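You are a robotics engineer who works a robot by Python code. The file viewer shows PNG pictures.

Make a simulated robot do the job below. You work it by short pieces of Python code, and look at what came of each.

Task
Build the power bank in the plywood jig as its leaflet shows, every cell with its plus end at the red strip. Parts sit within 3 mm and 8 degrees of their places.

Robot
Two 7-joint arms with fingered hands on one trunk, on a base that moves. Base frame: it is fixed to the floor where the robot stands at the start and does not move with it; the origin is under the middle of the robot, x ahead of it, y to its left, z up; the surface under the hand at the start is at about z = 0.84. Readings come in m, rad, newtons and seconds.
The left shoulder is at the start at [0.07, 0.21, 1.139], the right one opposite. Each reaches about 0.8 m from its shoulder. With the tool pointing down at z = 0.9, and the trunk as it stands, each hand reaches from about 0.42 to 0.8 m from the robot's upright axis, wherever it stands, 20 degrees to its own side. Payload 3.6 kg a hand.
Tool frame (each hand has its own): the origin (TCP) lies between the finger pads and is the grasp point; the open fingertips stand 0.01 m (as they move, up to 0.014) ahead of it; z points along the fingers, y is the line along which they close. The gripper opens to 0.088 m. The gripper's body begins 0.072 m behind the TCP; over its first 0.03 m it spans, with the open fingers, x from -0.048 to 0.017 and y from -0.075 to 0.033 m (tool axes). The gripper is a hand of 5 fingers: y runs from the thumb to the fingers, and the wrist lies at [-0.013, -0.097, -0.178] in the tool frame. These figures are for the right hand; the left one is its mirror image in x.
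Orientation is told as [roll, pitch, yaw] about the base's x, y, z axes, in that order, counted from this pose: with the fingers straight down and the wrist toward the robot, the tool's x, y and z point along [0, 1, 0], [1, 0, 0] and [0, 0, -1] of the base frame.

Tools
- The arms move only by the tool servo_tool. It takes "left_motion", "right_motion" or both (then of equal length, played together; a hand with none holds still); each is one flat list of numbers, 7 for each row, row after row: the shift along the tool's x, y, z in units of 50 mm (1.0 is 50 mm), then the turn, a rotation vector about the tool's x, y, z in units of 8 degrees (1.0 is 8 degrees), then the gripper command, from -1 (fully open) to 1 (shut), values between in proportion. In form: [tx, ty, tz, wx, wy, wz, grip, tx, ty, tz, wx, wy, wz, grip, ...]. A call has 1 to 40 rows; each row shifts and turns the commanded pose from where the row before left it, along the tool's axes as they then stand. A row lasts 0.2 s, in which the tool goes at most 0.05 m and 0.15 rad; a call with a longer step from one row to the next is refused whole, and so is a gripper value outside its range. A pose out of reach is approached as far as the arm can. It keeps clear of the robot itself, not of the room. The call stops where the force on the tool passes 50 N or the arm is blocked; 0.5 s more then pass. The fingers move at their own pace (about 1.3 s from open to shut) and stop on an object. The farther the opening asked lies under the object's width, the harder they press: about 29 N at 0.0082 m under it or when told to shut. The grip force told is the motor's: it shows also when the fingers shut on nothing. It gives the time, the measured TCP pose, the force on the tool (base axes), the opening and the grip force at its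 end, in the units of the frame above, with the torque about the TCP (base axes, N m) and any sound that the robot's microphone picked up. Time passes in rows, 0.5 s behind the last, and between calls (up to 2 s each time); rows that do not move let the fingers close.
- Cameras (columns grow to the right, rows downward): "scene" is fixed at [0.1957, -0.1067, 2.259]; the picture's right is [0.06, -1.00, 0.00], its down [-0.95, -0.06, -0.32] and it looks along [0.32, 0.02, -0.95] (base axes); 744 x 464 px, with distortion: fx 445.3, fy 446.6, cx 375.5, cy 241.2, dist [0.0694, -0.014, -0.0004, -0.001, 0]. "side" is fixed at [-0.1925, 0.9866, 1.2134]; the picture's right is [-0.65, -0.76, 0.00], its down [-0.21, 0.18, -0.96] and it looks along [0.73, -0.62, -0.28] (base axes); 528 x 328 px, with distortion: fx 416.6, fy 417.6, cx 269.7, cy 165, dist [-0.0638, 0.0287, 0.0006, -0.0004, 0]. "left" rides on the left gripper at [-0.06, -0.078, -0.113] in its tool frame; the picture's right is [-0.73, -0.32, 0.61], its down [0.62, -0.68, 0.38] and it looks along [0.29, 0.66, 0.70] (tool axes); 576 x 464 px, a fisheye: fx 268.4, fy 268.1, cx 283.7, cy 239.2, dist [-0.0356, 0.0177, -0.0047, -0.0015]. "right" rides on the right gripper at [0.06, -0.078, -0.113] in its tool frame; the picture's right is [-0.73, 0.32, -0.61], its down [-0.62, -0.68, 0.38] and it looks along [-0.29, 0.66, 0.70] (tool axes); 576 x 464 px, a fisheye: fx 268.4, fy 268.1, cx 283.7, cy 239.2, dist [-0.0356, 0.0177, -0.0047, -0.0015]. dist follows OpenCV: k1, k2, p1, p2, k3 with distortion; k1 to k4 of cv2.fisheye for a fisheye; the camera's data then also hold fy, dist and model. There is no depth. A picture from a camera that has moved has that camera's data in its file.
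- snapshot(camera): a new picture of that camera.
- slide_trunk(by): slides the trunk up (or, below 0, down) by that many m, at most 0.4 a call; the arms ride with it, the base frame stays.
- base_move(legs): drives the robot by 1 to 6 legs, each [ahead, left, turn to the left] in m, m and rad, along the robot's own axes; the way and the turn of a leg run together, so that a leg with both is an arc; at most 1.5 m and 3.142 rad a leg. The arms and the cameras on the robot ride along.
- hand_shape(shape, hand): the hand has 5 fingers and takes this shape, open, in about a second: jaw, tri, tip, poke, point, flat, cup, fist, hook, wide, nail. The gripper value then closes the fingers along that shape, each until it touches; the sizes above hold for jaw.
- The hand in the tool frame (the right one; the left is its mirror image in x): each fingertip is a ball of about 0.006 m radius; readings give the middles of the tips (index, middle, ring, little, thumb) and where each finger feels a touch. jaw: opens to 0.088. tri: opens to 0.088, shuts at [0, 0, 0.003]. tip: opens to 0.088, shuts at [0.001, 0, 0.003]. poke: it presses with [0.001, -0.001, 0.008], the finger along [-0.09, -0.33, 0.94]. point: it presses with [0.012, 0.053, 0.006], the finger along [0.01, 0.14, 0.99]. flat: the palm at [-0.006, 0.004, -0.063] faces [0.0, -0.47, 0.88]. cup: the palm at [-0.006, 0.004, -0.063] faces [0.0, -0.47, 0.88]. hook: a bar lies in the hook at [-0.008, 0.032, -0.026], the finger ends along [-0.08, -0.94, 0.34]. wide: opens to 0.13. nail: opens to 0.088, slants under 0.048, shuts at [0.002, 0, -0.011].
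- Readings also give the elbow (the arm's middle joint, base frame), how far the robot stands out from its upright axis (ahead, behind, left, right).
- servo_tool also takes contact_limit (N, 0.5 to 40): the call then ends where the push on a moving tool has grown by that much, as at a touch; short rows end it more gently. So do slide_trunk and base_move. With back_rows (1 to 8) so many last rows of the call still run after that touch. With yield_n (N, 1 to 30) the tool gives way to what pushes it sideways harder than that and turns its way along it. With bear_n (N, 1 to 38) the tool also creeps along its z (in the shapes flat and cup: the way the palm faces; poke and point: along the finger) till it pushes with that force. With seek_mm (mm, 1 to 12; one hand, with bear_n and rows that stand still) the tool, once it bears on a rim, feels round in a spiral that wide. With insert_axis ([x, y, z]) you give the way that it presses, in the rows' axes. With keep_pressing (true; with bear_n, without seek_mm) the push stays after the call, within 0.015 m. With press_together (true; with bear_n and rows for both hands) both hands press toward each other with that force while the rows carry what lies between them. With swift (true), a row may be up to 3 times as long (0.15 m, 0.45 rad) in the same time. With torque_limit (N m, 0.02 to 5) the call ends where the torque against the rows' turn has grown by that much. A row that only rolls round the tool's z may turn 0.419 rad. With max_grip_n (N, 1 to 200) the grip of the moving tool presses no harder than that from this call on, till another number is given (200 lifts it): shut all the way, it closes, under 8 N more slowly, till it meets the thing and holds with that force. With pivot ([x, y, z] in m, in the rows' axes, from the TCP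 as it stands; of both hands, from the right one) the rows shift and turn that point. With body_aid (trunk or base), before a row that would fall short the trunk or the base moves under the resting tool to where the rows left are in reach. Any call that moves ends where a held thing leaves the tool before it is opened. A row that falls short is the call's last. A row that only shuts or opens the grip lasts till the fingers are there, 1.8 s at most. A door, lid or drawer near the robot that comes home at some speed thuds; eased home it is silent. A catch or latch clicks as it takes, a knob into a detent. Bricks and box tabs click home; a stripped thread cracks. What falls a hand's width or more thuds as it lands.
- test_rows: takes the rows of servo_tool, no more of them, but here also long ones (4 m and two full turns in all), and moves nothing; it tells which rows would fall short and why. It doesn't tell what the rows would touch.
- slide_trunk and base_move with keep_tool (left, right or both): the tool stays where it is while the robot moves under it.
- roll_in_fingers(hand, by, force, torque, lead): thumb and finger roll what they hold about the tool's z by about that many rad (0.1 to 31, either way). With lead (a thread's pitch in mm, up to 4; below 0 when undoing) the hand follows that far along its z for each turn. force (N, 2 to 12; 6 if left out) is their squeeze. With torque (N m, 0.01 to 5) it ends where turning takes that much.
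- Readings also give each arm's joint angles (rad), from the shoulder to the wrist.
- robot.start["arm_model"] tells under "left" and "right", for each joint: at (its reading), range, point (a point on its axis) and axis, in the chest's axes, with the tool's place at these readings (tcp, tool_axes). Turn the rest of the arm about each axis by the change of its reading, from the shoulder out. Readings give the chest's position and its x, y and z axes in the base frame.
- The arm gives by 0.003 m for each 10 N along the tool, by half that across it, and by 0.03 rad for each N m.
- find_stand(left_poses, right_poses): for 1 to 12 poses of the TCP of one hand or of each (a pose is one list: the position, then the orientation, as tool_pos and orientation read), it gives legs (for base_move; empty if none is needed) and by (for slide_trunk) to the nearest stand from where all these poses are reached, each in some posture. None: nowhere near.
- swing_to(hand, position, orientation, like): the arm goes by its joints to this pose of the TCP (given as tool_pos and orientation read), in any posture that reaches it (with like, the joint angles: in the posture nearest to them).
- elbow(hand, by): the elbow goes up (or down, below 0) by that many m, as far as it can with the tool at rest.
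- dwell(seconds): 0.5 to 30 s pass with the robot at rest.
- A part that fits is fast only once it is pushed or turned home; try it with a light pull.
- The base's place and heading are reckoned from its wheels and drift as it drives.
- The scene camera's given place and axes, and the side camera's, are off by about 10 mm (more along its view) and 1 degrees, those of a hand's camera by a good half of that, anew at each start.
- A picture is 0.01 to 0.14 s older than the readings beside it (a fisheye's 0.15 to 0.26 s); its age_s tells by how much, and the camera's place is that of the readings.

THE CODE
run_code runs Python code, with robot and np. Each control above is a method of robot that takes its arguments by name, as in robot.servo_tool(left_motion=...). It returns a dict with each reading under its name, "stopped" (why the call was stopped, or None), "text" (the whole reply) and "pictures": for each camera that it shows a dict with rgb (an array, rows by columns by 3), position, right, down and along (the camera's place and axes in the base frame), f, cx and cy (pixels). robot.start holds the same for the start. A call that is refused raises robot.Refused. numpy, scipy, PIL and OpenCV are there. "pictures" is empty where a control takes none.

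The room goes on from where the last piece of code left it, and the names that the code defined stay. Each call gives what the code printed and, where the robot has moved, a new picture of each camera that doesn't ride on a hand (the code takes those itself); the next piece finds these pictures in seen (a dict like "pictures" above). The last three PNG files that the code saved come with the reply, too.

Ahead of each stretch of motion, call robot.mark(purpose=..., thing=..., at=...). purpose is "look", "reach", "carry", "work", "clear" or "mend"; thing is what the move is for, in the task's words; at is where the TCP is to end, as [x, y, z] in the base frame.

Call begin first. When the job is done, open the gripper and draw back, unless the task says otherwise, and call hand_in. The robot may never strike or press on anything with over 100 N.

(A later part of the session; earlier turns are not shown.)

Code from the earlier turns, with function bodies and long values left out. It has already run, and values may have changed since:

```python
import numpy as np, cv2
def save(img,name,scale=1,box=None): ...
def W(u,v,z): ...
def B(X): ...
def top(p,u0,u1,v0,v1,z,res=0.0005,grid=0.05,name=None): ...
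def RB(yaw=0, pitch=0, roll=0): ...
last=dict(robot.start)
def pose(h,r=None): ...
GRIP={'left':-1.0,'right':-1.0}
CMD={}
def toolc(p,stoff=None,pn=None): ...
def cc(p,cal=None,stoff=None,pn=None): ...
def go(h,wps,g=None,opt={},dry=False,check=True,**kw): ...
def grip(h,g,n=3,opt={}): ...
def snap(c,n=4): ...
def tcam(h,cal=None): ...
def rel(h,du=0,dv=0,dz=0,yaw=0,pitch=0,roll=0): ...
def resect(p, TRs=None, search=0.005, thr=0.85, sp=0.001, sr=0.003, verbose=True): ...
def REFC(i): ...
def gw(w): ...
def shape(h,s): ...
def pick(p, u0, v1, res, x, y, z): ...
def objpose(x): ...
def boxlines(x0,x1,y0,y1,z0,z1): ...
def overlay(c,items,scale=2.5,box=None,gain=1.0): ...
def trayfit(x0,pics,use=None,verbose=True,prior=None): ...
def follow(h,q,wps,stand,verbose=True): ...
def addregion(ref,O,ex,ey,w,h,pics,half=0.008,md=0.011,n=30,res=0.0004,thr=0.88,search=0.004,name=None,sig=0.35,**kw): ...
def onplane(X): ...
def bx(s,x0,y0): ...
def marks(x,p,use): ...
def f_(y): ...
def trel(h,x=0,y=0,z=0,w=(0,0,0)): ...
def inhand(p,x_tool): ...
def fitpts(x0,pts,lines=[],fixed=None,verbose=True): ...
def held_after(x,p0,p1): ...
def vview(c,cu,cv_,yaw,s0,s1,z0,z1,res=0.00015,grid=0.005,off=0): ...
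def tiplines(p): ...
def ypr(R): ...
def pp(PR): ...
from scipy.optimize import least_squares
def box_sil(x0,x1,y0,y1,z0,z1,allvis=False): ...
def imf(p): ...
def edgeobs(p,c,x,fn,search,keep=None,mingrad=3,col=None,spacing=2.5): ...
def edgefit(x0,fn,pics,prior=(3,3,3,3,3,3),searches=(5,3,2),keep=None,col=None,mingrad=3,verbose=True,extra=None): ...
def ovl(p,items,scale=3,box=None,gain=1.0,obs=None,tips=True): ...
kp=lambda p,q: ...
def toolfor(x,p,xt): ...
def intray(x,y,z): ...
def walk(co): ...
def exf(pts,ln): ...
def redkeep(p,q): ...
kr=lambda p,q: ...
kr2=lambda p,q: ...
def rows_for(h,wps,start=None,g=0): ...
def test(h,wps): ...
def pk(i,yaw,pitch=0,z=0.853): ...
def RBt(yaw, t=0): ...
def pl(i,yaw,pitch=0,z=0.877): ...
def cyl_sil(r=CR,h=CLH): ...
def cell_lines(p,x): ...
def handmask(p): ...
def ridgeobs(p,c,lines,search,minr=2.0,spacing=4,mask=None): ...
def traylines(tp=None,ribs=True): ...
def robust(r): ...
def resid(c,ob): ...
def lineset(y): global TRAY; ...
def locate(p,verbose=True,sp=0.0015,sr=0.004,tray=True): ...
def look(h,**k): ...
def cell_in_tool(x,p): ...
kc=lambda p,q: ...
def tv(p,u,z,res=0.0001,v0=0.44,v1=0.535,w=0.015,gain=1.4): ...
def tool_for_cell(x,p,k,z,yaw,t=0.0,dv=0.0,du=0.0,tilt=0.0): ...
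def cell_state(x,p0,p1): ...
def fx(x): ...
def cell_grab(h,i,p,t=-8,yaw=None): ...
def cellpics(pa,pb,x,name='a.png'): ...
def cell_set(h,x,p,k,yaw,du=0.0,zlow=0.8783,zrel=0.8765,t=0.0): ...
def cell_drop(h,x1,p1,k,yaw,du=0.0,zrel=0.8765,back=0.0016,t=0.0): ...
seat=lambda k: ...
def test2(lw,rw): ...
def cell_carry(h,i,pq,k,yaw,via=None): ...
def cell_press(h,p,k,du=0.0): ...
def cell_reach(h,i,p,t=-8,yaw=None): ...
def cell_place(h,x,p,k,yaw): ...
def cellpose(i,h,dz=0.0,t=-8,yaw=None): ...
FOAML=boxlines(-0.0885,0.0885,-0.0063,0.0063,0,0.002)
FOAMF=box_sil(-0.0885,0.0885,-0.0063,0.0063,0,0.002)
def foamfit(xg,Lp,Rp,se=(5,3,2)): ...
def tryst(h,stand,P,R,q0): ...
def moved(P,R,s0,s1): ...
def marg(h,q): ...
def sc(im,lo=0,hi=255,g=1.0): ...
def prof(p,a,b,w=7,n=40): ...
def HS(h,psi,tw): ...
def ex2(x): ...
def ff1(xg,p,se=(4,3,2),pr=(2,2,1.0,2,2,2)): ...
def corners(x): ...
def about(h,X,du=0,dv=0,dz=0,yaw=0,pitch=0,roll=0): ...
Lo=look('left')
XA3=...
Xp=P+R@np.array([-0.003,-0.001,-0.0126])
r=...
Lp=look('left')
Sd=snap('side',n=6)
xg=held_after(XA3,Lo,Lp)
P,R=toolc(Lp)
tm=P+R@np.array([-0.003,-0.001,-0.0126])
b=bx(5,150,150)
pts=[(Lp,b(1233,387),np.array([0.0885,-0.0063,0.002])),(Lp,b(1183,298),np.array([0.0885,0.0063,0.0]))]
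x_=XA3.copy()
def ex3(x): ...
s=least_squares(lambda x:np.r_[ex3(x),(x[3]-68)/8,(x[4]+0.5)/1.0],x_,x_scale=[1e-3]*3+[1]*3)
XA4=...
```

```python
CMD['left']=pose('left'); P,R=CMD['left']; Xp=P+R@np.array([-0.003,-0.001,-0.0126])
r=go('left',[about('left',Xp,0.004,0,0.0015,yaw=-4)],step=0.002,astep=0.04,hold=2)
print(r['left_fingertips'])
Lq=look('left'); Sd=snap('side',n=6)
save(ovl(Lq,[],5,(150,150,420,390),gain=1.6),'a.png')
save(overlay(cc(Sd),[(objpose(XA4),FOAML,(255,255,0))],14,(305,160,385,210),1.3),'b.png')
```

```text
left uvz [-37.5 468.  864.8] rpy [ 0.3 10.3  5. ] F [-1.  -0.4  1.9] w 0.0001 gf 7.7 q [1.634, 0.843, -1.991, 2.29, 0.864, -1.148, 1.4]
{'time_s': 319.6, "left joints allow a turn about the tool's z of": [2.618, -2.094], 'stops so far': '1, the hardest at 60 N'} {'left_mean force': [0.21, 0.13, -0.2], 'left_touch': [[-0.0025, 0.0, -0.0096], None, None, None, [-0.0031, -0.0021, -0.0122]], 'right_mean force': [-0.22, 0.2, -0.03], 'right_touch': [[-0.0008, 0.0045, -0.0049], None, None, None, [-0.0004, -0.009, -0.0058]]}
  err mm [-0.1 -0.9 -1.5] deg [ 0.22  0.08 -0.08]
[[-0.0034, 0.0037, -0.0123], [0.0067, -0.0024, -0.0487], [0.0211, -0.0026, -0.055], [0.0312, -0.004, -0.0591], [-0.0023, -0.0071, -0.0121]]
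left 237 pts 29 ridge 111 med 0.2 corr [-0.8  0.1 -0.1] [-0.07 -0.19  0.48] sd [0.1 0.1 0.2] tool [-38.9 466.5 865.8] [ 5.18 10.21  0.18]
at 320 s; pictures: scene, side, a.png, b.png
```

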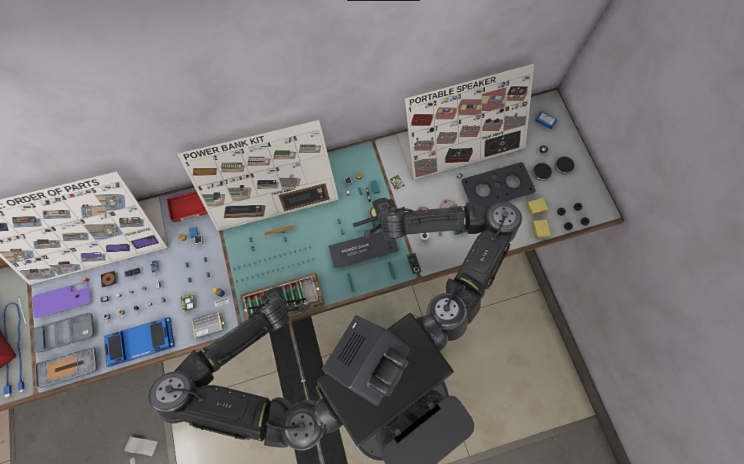

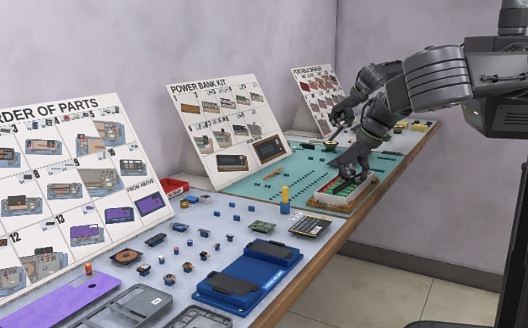

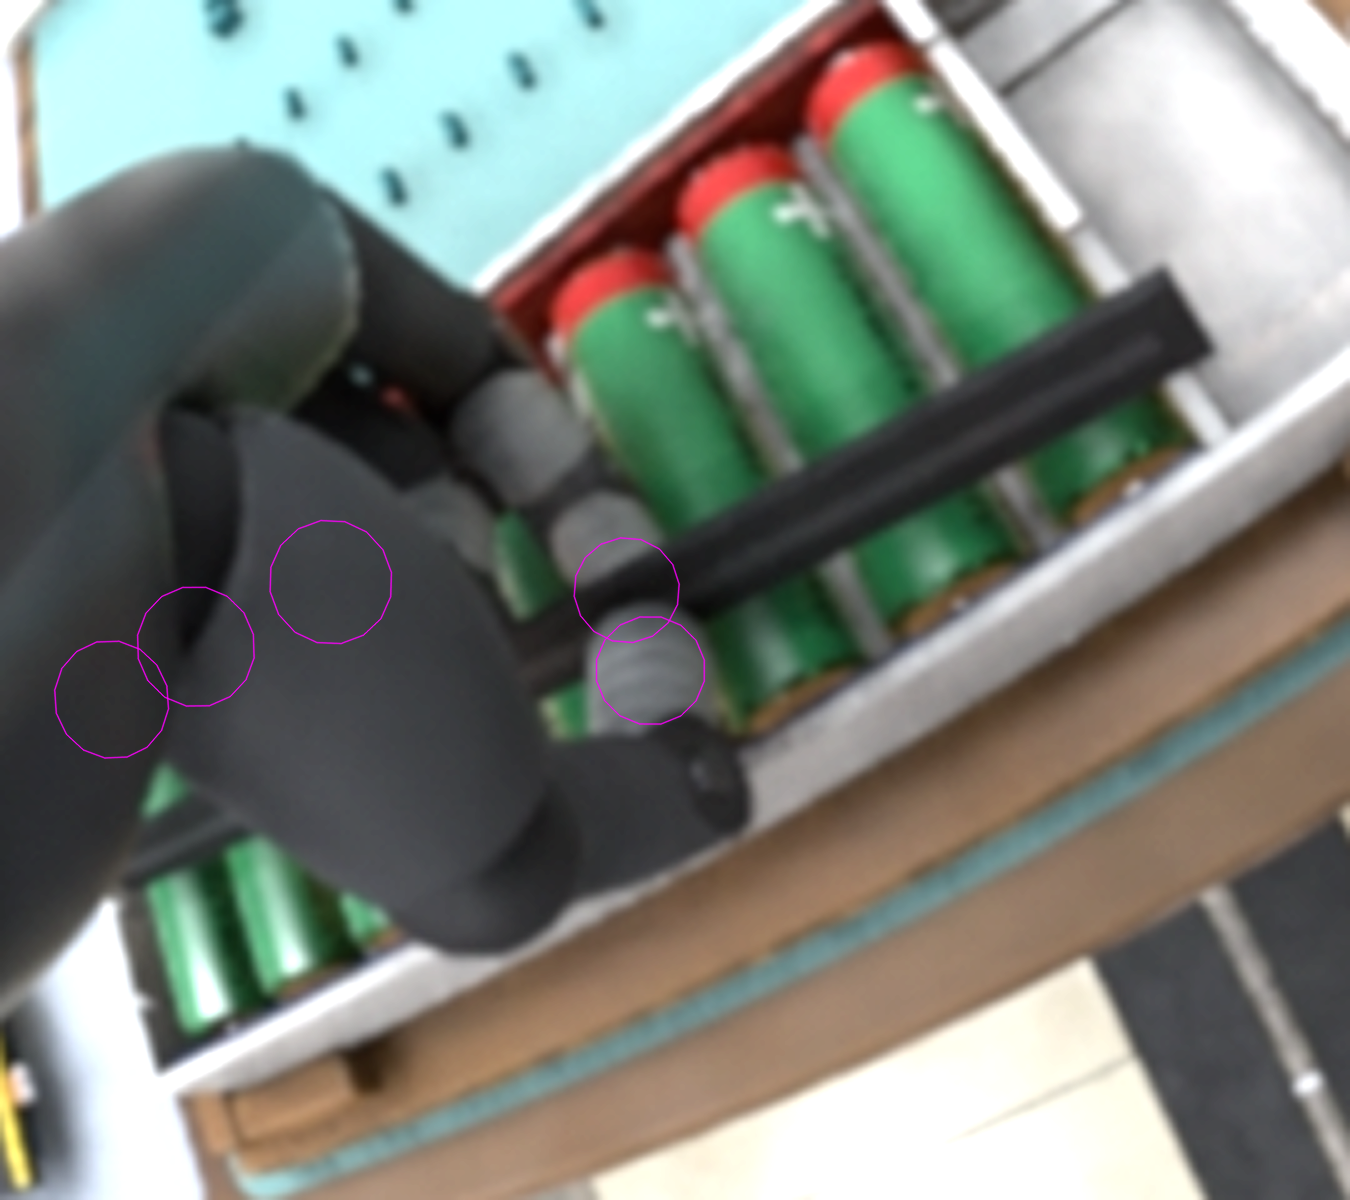

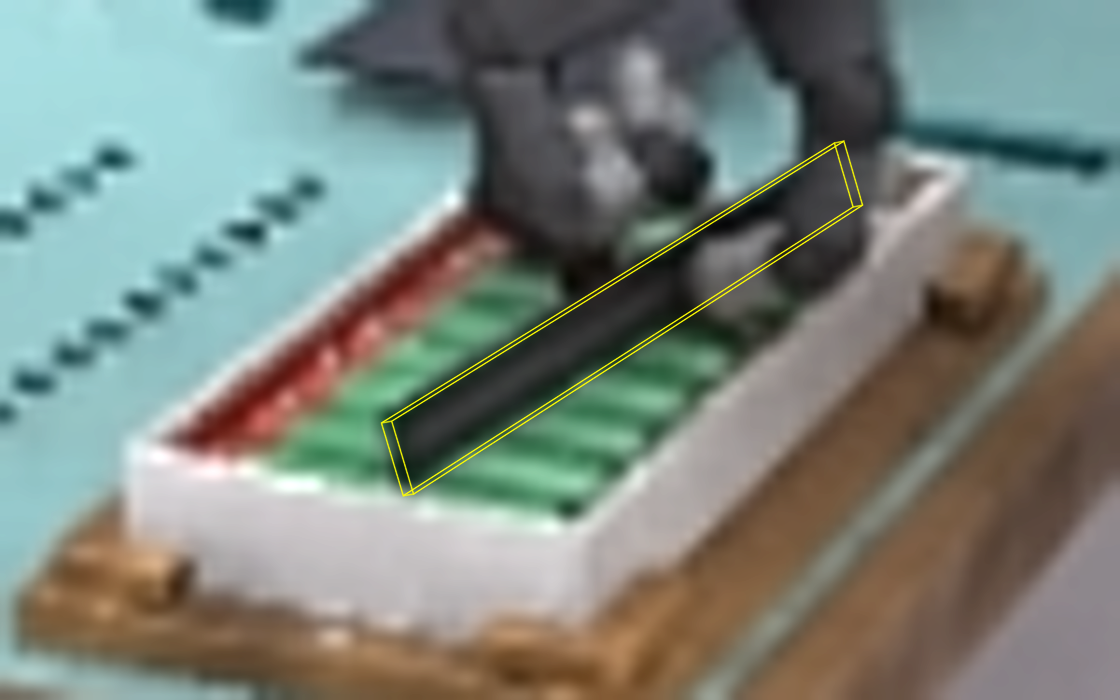

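```python
def upfit(xg,p,se=(5,3,2),pts=[]):
    P,R=toolc(p); tm=P+R@np.array([-0.003,-0.001,-0.0126])
    def ex(x):
        O,Ro=objpose(x); return list(exf(pts,[])(x))+[((tm-O)@Ro[:,2]-0.001)/0.0008,(B(O+Ro@np.array([-0.077,-0.0063,0]))[2]-0.8717)/0.0007]
    x=edgefit(xg,FOAMF,[p],prior=(2,2,2,8,1,3),searches=se,keep=lambda p,q:(q[0]>0.035) or (-0.078<q[0]<-0.06 and q[1]<0),extra=ex); corners(x); return x
xg=XA4.copy(); xg[0]+=0.0034
XA5=upfit(xg,Lq)
CMD['left']=pose('left'); P,R=CMD['left']; Xp=P+R@np.array([-0.003,-0.001,-0.0126])
r=go('left',[about('left',Xp,0.0,0,0.002,yaw=8)],step=0.002,astep=0.05,hold=2)
print(r['left_fingertips'])
Lr=look('left'); Sd=snap('side',n=6)
xg=held_after(XA5,Lq,Lr)
save(ovl(Lr,[(objpose(xg),FOAML,(255,255,0))],5,(150,150,420,390),gain=1.6),'a.png')
save(overlay(cc(Sd),[(objpose(xg),FOAML,(255,255,0))],14,(305,160,385,210),1.3),'b.png')
```

```text
fit [-55.23 472.06 879.33  73.    -1.16  -7.11] sd [0.16 0.34 0.74 1.03 0.57 0.25] n [75] med 0.08
  end -1 [array([-143.3,  480.2,  871.8]), array([-143.1,  483.9,  883.9])]
  end 1 [array([ 32.3, 458.3, 875.4]), array([ 32.5, 462. , 887.4])]
left uvz [-37.9 469.  866.5] rpy [ 0.3 10.5 13.1] F [-0.4  0.6  0. ] w 0.0001 gf 8.1 q [1.618, 0.82, -1.963, 2.295, 0.866, -1.241, 1.545]
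{'time_s': 320.8, "left joints allow a turn about the tool's z of": [2.793, -2.094], 'stops so far': '1, the hardest at 60 N'} {'left_mean force': [-0.39, -0.12, -0.2], 'left_touch': [[-0.0022, -0.0006, -0.0107], None, None, None, [-0.003, -0.0013, -0.0124]], 'right_mean force': [-0.11, 0.19, 0.03], 'right_touch': [[-0.001, 0.0058, -0.0048], None, None, None, [-0.002, -0.009, -0.0053]]}
  err mm [-0.6  1.5 -0.3] deg [-0.22 -0.05  0.02]
[[-0.0034, 0.0037, -0.0123], [0.0067, -0.0024, -0.0487], [0.0211, -0.0026, -0.055], [0.0312, -0.004, -0.0591], [-0.0023, -0.0071, -0.0121]]
left 239 pts 18 ridge 105 med 0.17 corr [-1.8 -0.5  1.5] [-0.02 -0.02 -0.06] sd [0.1 0.1 0.3] tool [-38.3 465.9 868.1] [12.87 10.62  0.17]
at 321 s; pictures: scene, side, a.png, b.png
```

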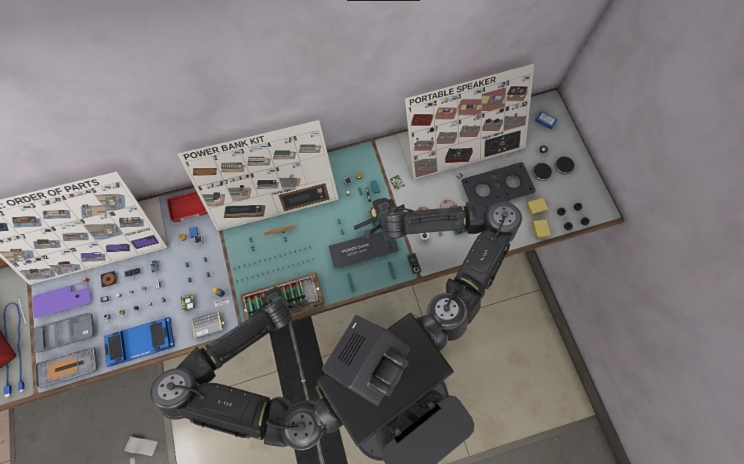

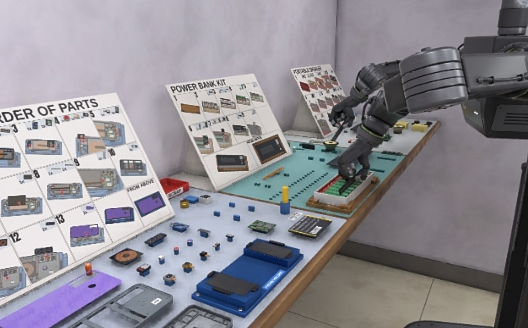

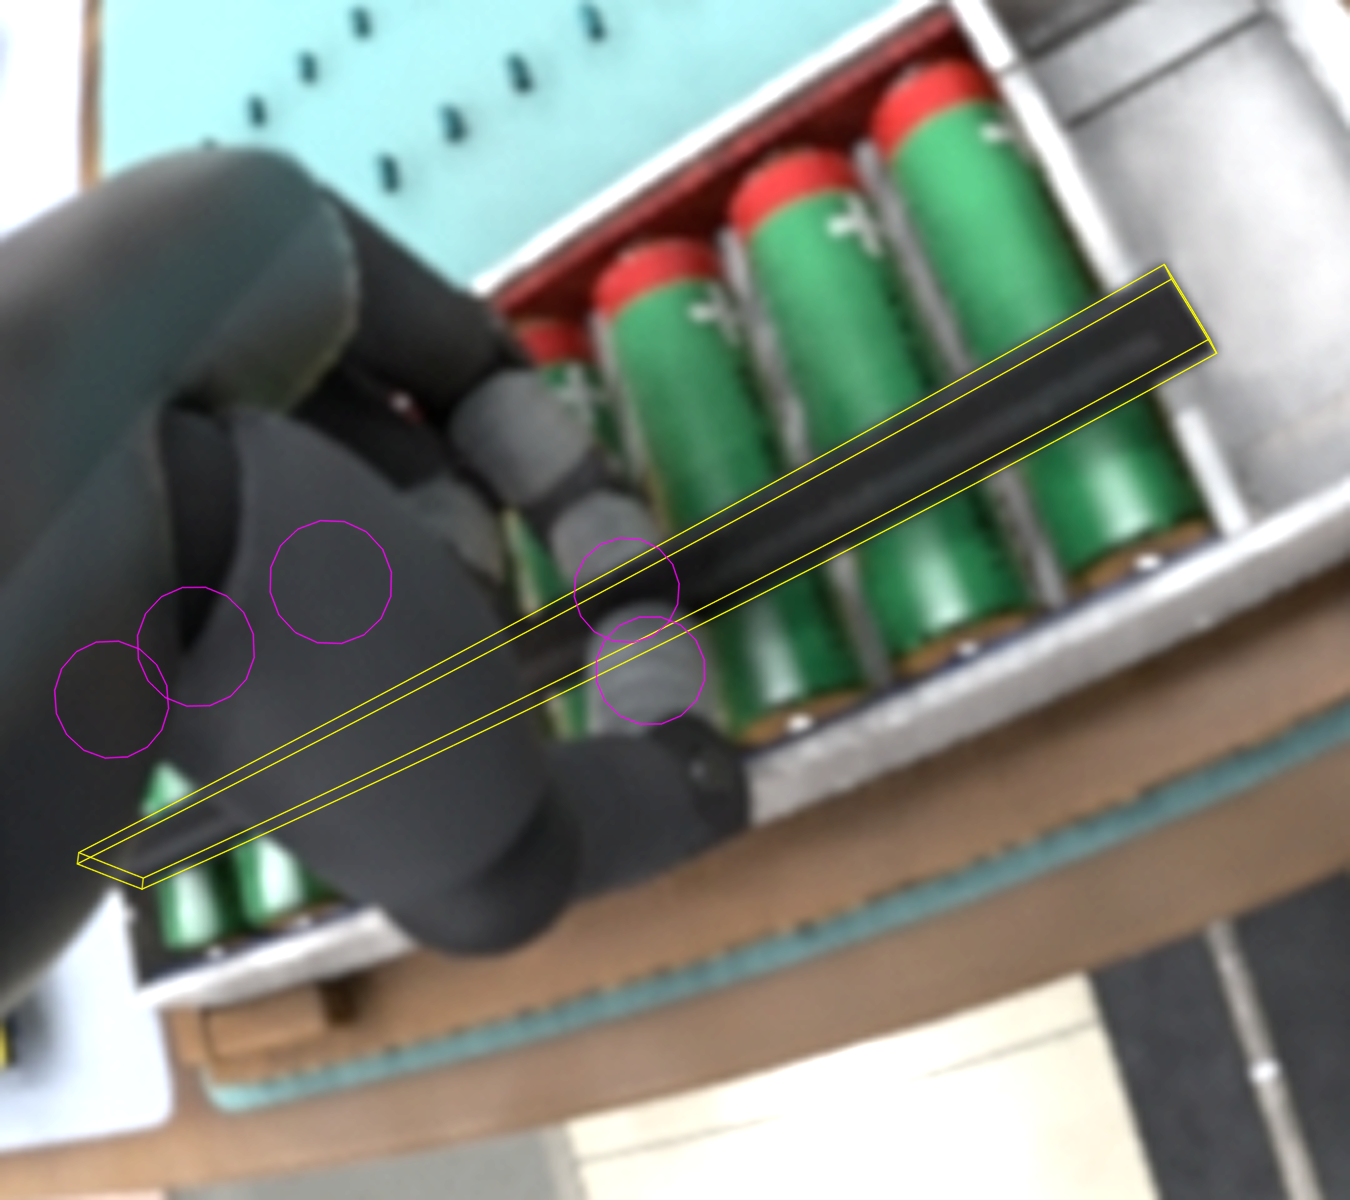

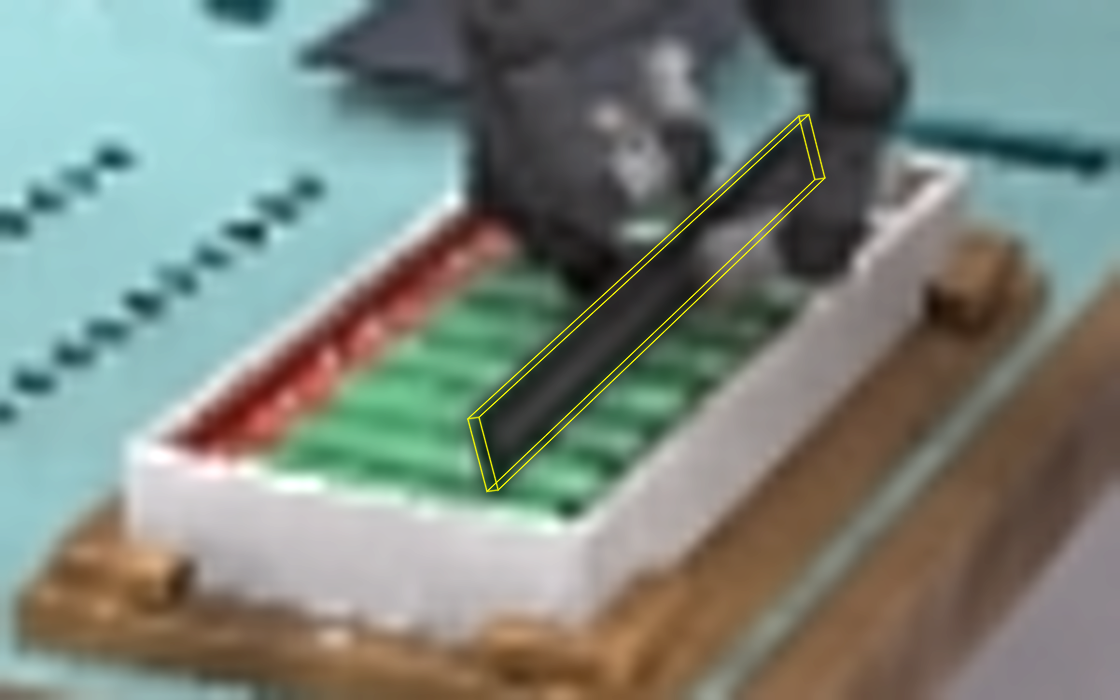

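```python
def upfit(xg,p,se=(5,3,2),pts=[],rest=True):
    P,R=toolc(p); tm=P+R@np.array([-0.003,-0.001,-0.0126])
    def ex(x):
        O,Ro=objpose(x); return list(exf(pts,[])(x))+[((tm-O)@Ro[:,2]-0.001)/0.0008]+([(B(O+Ro@np.array([-0.077,-0.0063,0]))[2]-0.8717)/0.0007] if rest else [])
    x=edgefit(xg,FOAMF,[p],prior=(2,2,1,8,0.5,3),searches=se,keep=lambda p,q:(q[0]>0.035) or (-0.078<q[0]<-0.06),extra=ex); corners(x); return x
XA6=upfit(xg,Lr,se=(3,2),rest=False)
O,Ro=objpose(XA6); le=B(O+Ro@np.array([0,-0.0063,0.001])); print(le*1000)
CMD['left']=pose('left'); P,R=CMD['left']; Xp=P+R@np.array([-0.003,-0.001,-0.0126])
du=-0.0610-le[0]; dv=0.4652-le[1]; dy=0.58-XA6[5]; print(du,dv,dy)
r=go('left',[about('left',Xp,du,dv,-0.0005,yaw=dy),about('left',Xp,du,dv,-0.003,yaw=dy)],step=0.003,blend=0.001,hold=1,opt=dict(contact_limit=3))
Ls=look('left'); Sd=snap('side',n=6)
xg=held_after(XA6,Lr,Ls); XA7=upfit(xg,Ls,se=(3,2),rest=False)
save(ovl(Ls,[(objpose(XA7),FOAML,(255,255,0))],5,(150,150,420,390),gain=1.6),'a.png')
save(overlay(cc(Sd),[(objpose(XA7),FOAML,(255,255,0))],14,(305,160,385,210),1.3),'b.png')
```

```text
fit [-55.3  469.31 881.75  72.98  -1.33   0.69] sd [0.16 0.33 0.76 0.86 0.47 0.21] n [85] med 0.1
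  end -1 [array([-143.6,  465.4,  874. ]), array([-143.9,  469.1,  886. ])]
  end 1 [array([ 33.3, 467.6, 878.1]), array([ 33. , 471.3, 890.1])]
[-55.12932097 466.51069443 876.02071237]
-0.005870679030992157 -0.0013106944283550748 -0.11127336045921077
left uvz [-43.2 468.1 866.9] rpy [ 0.3 10.5 13.1] F [ 0.7 -0.7  1. ] w 0.0001 gf 8.0 q [1.614, 0.843, -1.969, 2.295, 0.859, -1.23, 1.529]
{'time_s': 322.1, "left joints allow a turn about the tool's z of": [2.793, -2.094], 'stops so far': '1, the hardest at 60 N'} {'left_touch': [[-0.0016, 0.0002, -0.0116], None, None, None, [-0.0024, -0.0034, -0.0111]], 'right_touch': [[-0.0013, 0.0061, -0.0051], None, None, None, [-0.0018, -0.0094, -0.0055]]}
  err mm [0.5 0.4 3.4] deg [ 0.   -0.    0.11]
left 241 pts 17 ridge 109 med 0.18 corr [-2.3 -1.7  1.2] [-0.14 -0.01  0.24] sd [0.1 0.1 0.3] tool [-44.4 464.3 866.4] [13.04 10.59  0.22]
fit [-61.27 467.61 880.02  73.07  -1.26   0.7 ] sd [0.17 0.32 0.76 0.86 0.47 0.21] n [85] med 0.11
  end -1 [array([-149.6,  463.7,  872.3]), array([-149.9,  467.4,  884.4])]
  end 1 [array([ 27.4, 465.9, 876.2]), array([ 27.1, 469.6, 888.3])]
at 322 s; pictures: scene, side, a.png, b.png
```

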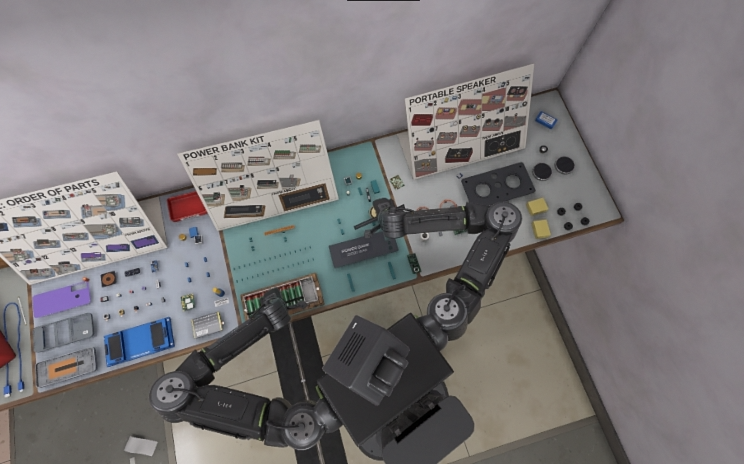

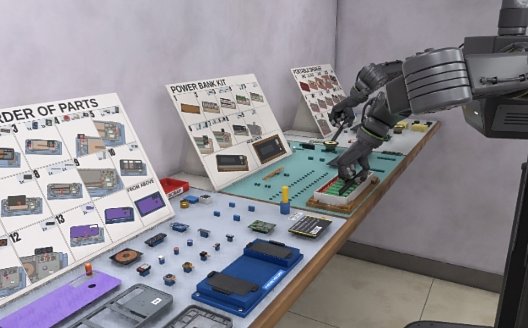

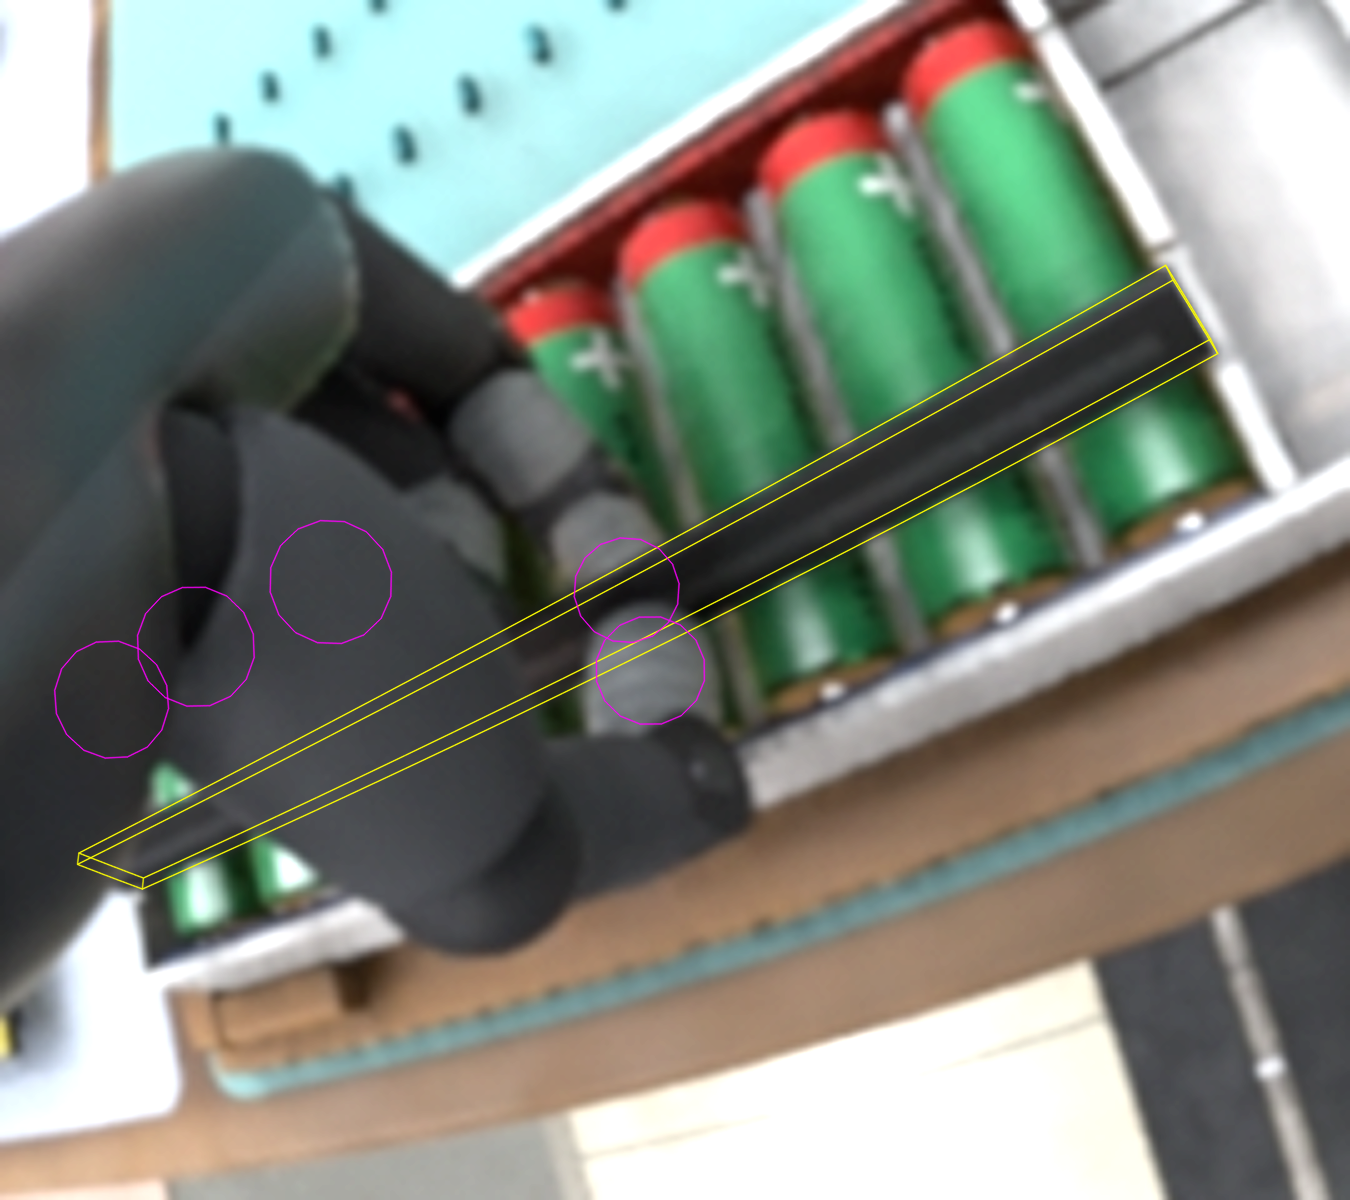

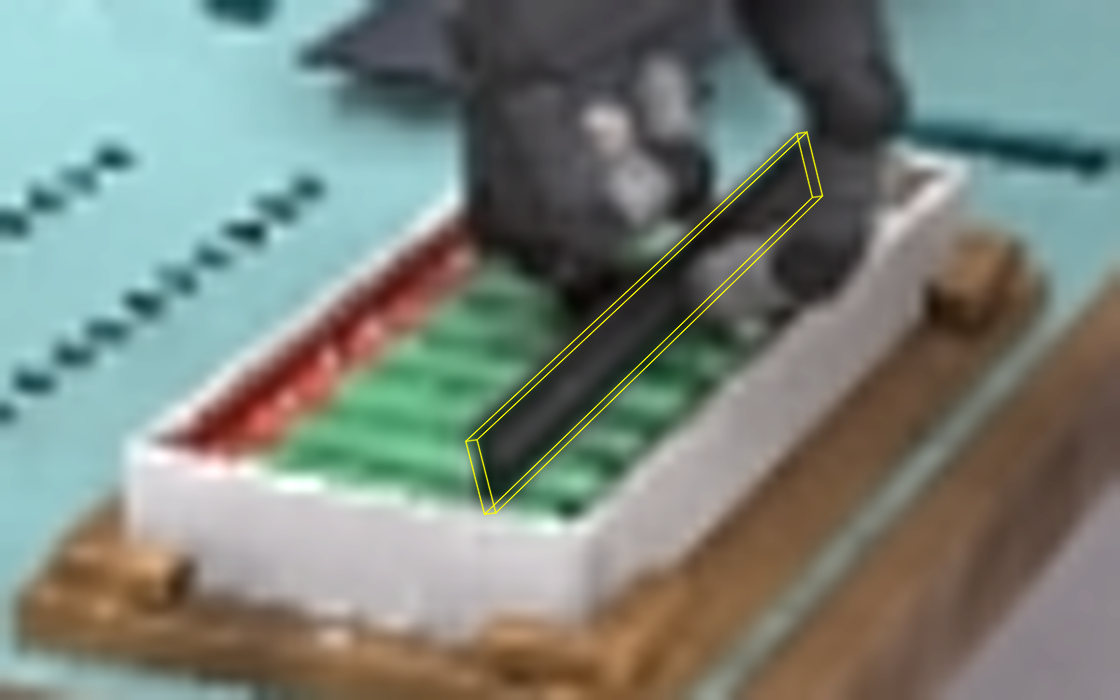

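```python
CMD['left']=pose('left')
r=go('left',[rel('left',0,0.001,0.002),rel('left',0,0.002,0.012,pitch=-4)],g=gw(0.034),gspan=(0,0.3),step=0.004,hold=1)
print(r['left_fingertips'])
Lt=look('left'); Sd=snap('side',n=6)
XTA=np.array([-0.0612,0.4711,0.8717,0,0,0.576])
save(ovl(Lt,[(objpose(XTA),FOAML,(255,255,0))],5,(150,150,420,390),gain=1.6),'a.png')
save(overlay(cc(Sd),[],14,(305,160,385,210),1.3),'b.png')
```

```text
left uvz [-44.4 469.8 876.2] rpy [-0.6  6.6 12.9] F [0.4 0.2 0. ] w 0.0334 gf 0.1 q [1.616, 0.873, -1.957, 2.342, 0.787, -1.237, 1.562]
{'time_s': 323.9, "left joints allow a turn about the tool's z of": [0.873, -1.92], 'stops so far': '1, the hardest at 60 N'} {'right_touch': [[-0.0015, 0.0041, -0.006], None, None, None, [-0.0013, -0.01, -0.0049]]}
  err mm [-1.2 -0.3 -2.7] deg [ 0.01 -0.06 -0.03]
[[-0.0007, 0.0236, -0.0103], [0.0076, -0.0026, -0.0397], [0.021, -0.0062, -0.0466], [0.0301, -0.0068, -0.0522], [-0.0007, -0.0243, -0.0117]]
left 243 pts 27 ridge 106 med 0.2 corr [-2.2 -1.1  0.2] [-0.01  0.04  0.21] sd [0.1 0.1 0.3] tool [-44.6 466.9 877.2] [12.85  6.7  -0.79]
at 324 s; pictures: scene, side, a.png, b.png
```

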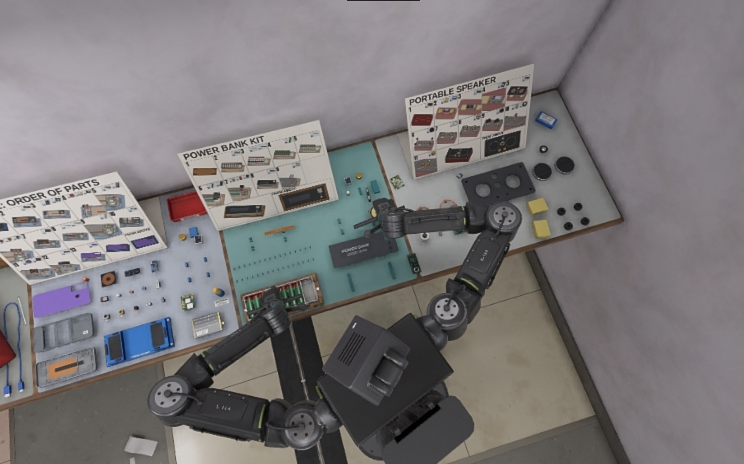

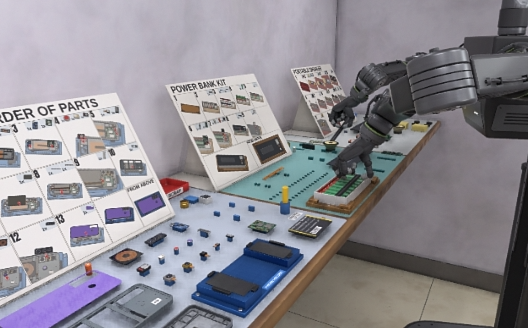

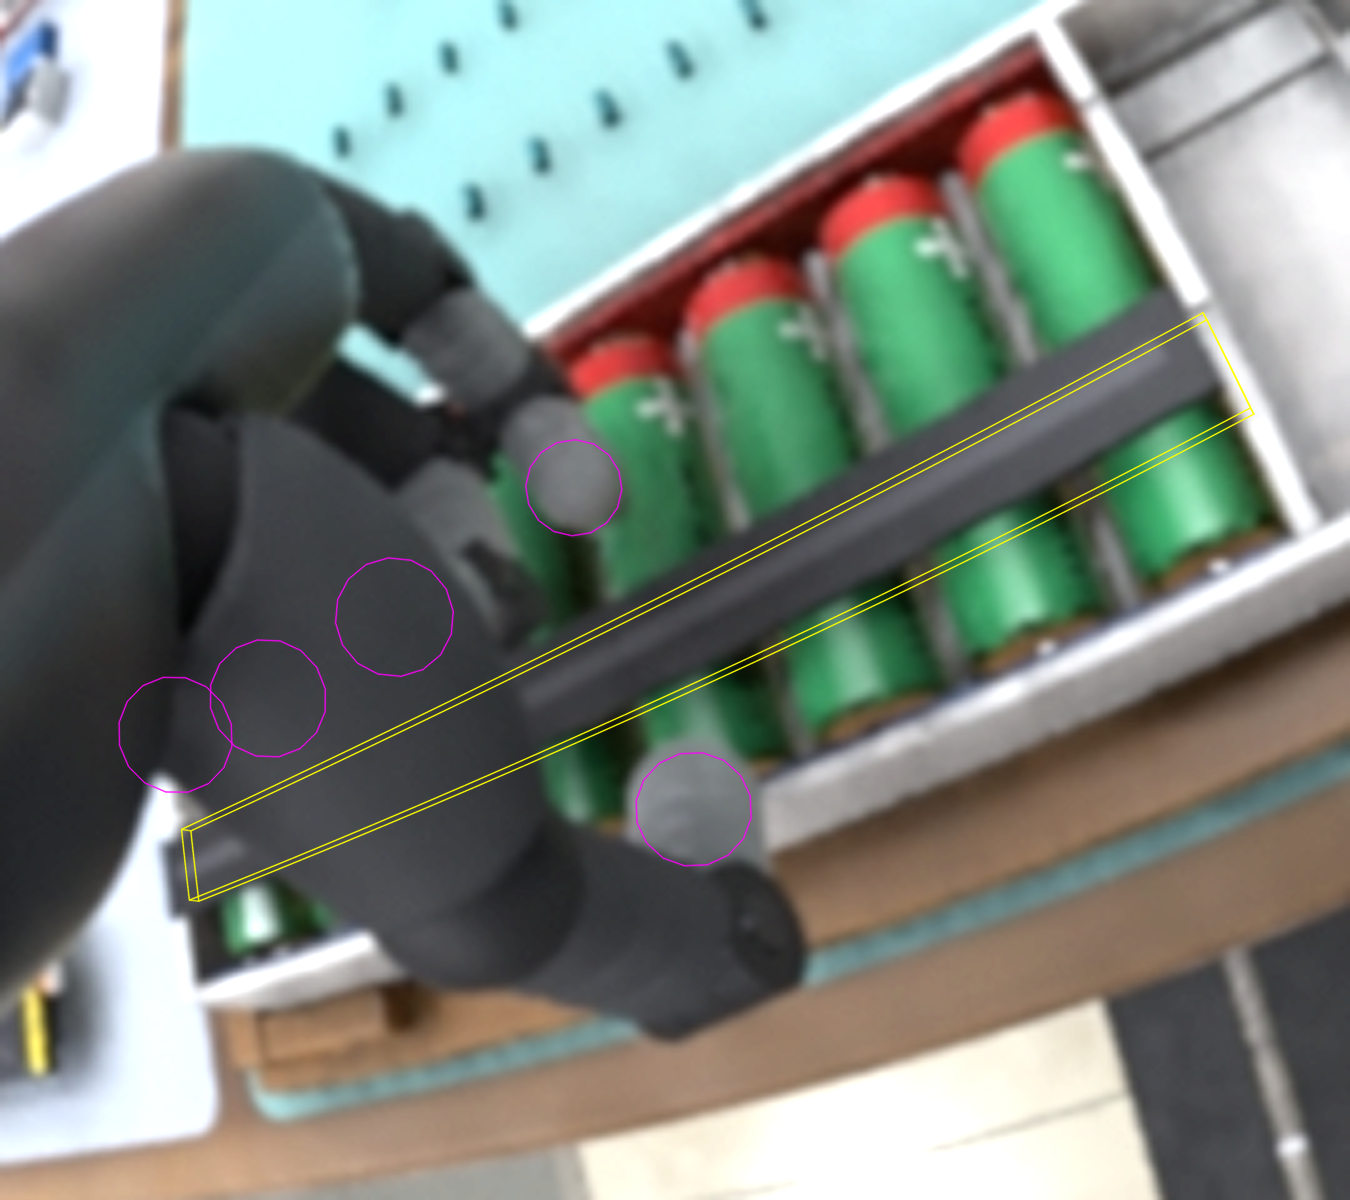

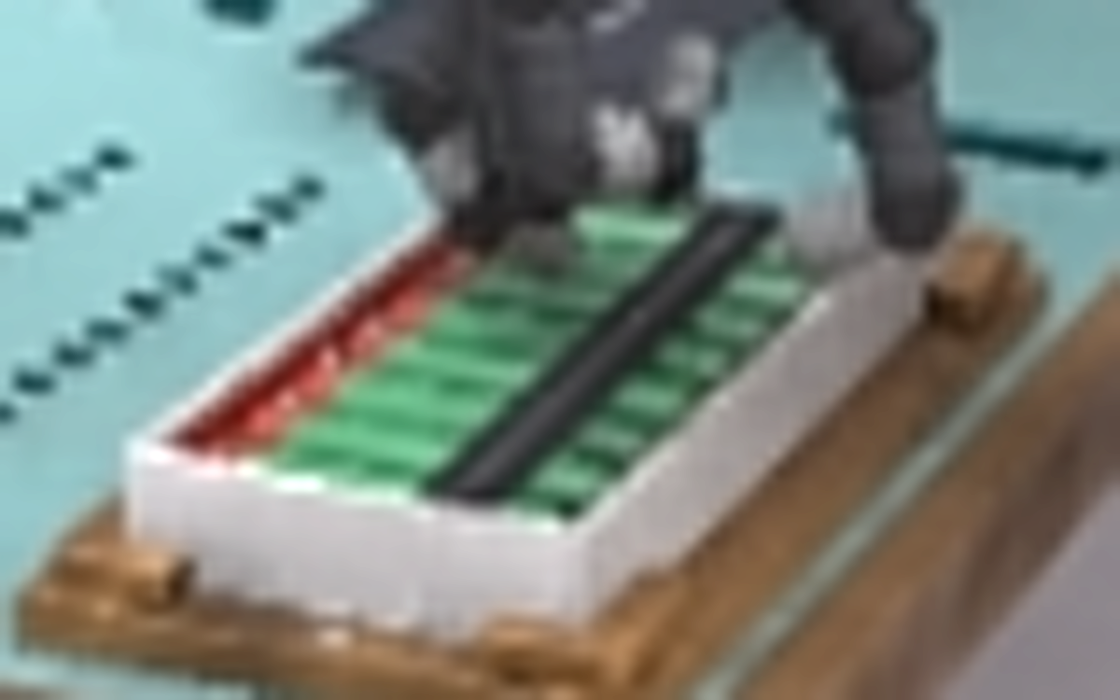

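```python
b=bx(5,150,150)
pts=[(Lt,b(1222,385),np.array([0.0885,-0.0063,0.002])),(Lt,b(1168,288),np.array([0.0885,0.0063,0.002])),(Lt,b(173,918),np.array([-0.0885,-0.0063,0.002])),(Lt,b(162,843),np.array([-0.0885,0.0063,0.002]))]
def exz(x):
    O,Ro=objpose(x); return list(exf(pts,[])(x))+[(B(O+Ro@np.array([0.08,0,0]))[2]-0.8717)/0.0003]
s=least_squares(lambda x:np.r_[exz(x),x[3]/2],XTA,x_scale=[1e-3]*3+[1]*3); print(fx(s.x))
XA8=edgefit(s.x,FOAMF,[Lt],prior=(2,2,1,2,0.5,2),searches=(3,2),keep=lambda p,q:q[0]>0.01 or q[0]<-0.08,extra=exz); corners(XA8)
top(cc(Lt),-0.17,0.05,0.44,0.535,0.8737,0.00018,0.01,'a.png')
```

```text
[-63.1 471.9 873.1   2.2   0.9   2.8]
fit [-63.   472.34 873.23   5.25   1.01   2.99] sd [0.14 0.13 0.2  1.32 0.13 0.09] n [101] med 0.44
  end -1 [array([-151. ,  461.4,  875.2]), array([-151.7,  473.9,  876.4])]
  end 1 [array([ 25.7, 470.6, 872.1]), array([ 25.1, 483.1, 873.2])]
at 324 s; pictures: a.png
```

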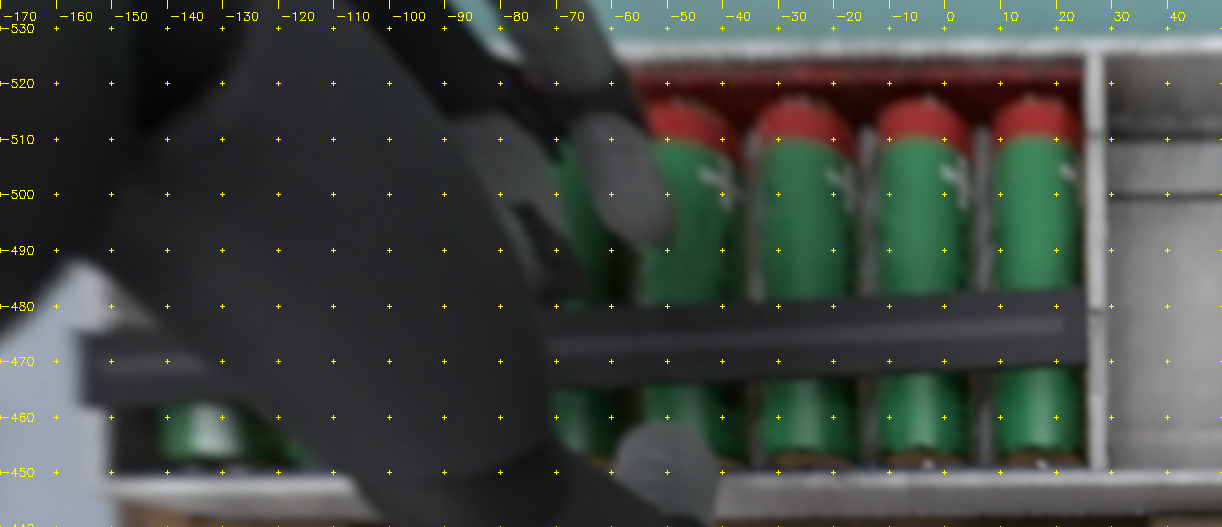

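```python
Pc,Rc=toolc(Lt); Pm,Rm=pose('left'); CMD['left']=(Pm,Rm); off=Pm-Pc
Rn=RB(3.0,2,-4)@Rc.T@Rm
r=go('left',[(W(-0.052,0.4742,0.876)+off,Rn),(W(-0.052,0.4742,0.869)+off,Rn)],g=gw(0.019),gspan=(0,0.5),step=0.004,astep=0.06,blend=0.003,opt=dict(contact_limit=3))
r=grip('left',GRIP['left'],3,dict(bear_n=2))
CMD['left']=pose('left')
Lu=look('left')
P,R=toolc(Lu)
for t in (0,4): print(np.round(B(P+R@np.array(last['left_fingertips'][t]))*1000,1), np.round(B(P+R@np.array(r['left_touch'][t]))*1000,1) if r.get('left_touch') and r['left_touch'][t] else None)
save(ovl(Lu,[(objpose(XA8),FOAML,(255,255,0))],4,(170,140,480,400),gain=1.3),'a.png')
```

```text
left uvz [-50.3 475.7 867.7] rpy [-3.8  1.7  3. ] F [ 0.1  1.2 -0.6] w 0.0185 gf 0.0 q [1.583, 0.97, -1.997, 2.33, 0.651, -1.016, 1.415]
{'time_s': 325.6, "left joints allow a turn about the tool's z of": [0.698, -2.094], 'stops so far': '1, the hardest at 60 N'} {'right_touch': [[0.0006, 0.005, -0.0058], None, None, None, [-0.0009, -0.0094, -0.005]]}
  err mm [ 1.4 -1.5 -0.3] deg [ 0.22  0.07 -0.07]
left uvz [-50.7 477.5 866.6] rpy [-3.8  1.7  3. ] F [ 0.2  0.2 -1.1] w 0.0185 gf 0.1 q [1.578, 0.97, -1.998, 2.328, 0.646, -1.014, 1.415]
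{'time_s': 326.5, "left joints allow a turn about the tool's z of": [0.698, -2.094], 'stops so far': '1, the hardest at 60 N'} {'left_mean force': [0.11, 0.12, -0.25], 'right_mean force': [-0.07, -0.16, -0.04], 'right_touch': [[-0.001, 0.005, -0.0065], None, None, None, [-0.0017, -0.0086, -0.0056]]}
  tips [[-0.0018, 0.0169, -0.0105], [0.0076, -0.0026, -0.0397], [0.0212, -0.006, -0.0461], [0.0308, -0.0071, -0.052], [-0.0016, -0.0152, -0.0118]]
left 245 pts 62 ridge 121 med 0.2 corr [-3.1 -1.2  0.8] [-0.09 -0.03  0.31] sd [0.1 0.1 0.2] tool [-51.2 474.2 868.3] [ 2.88  1.78 -3.77]
[-50.9 491.4 878.4] None
[-49.6 459.4 880.6] None
at 326 s; pictures: scene, side, a.png
```

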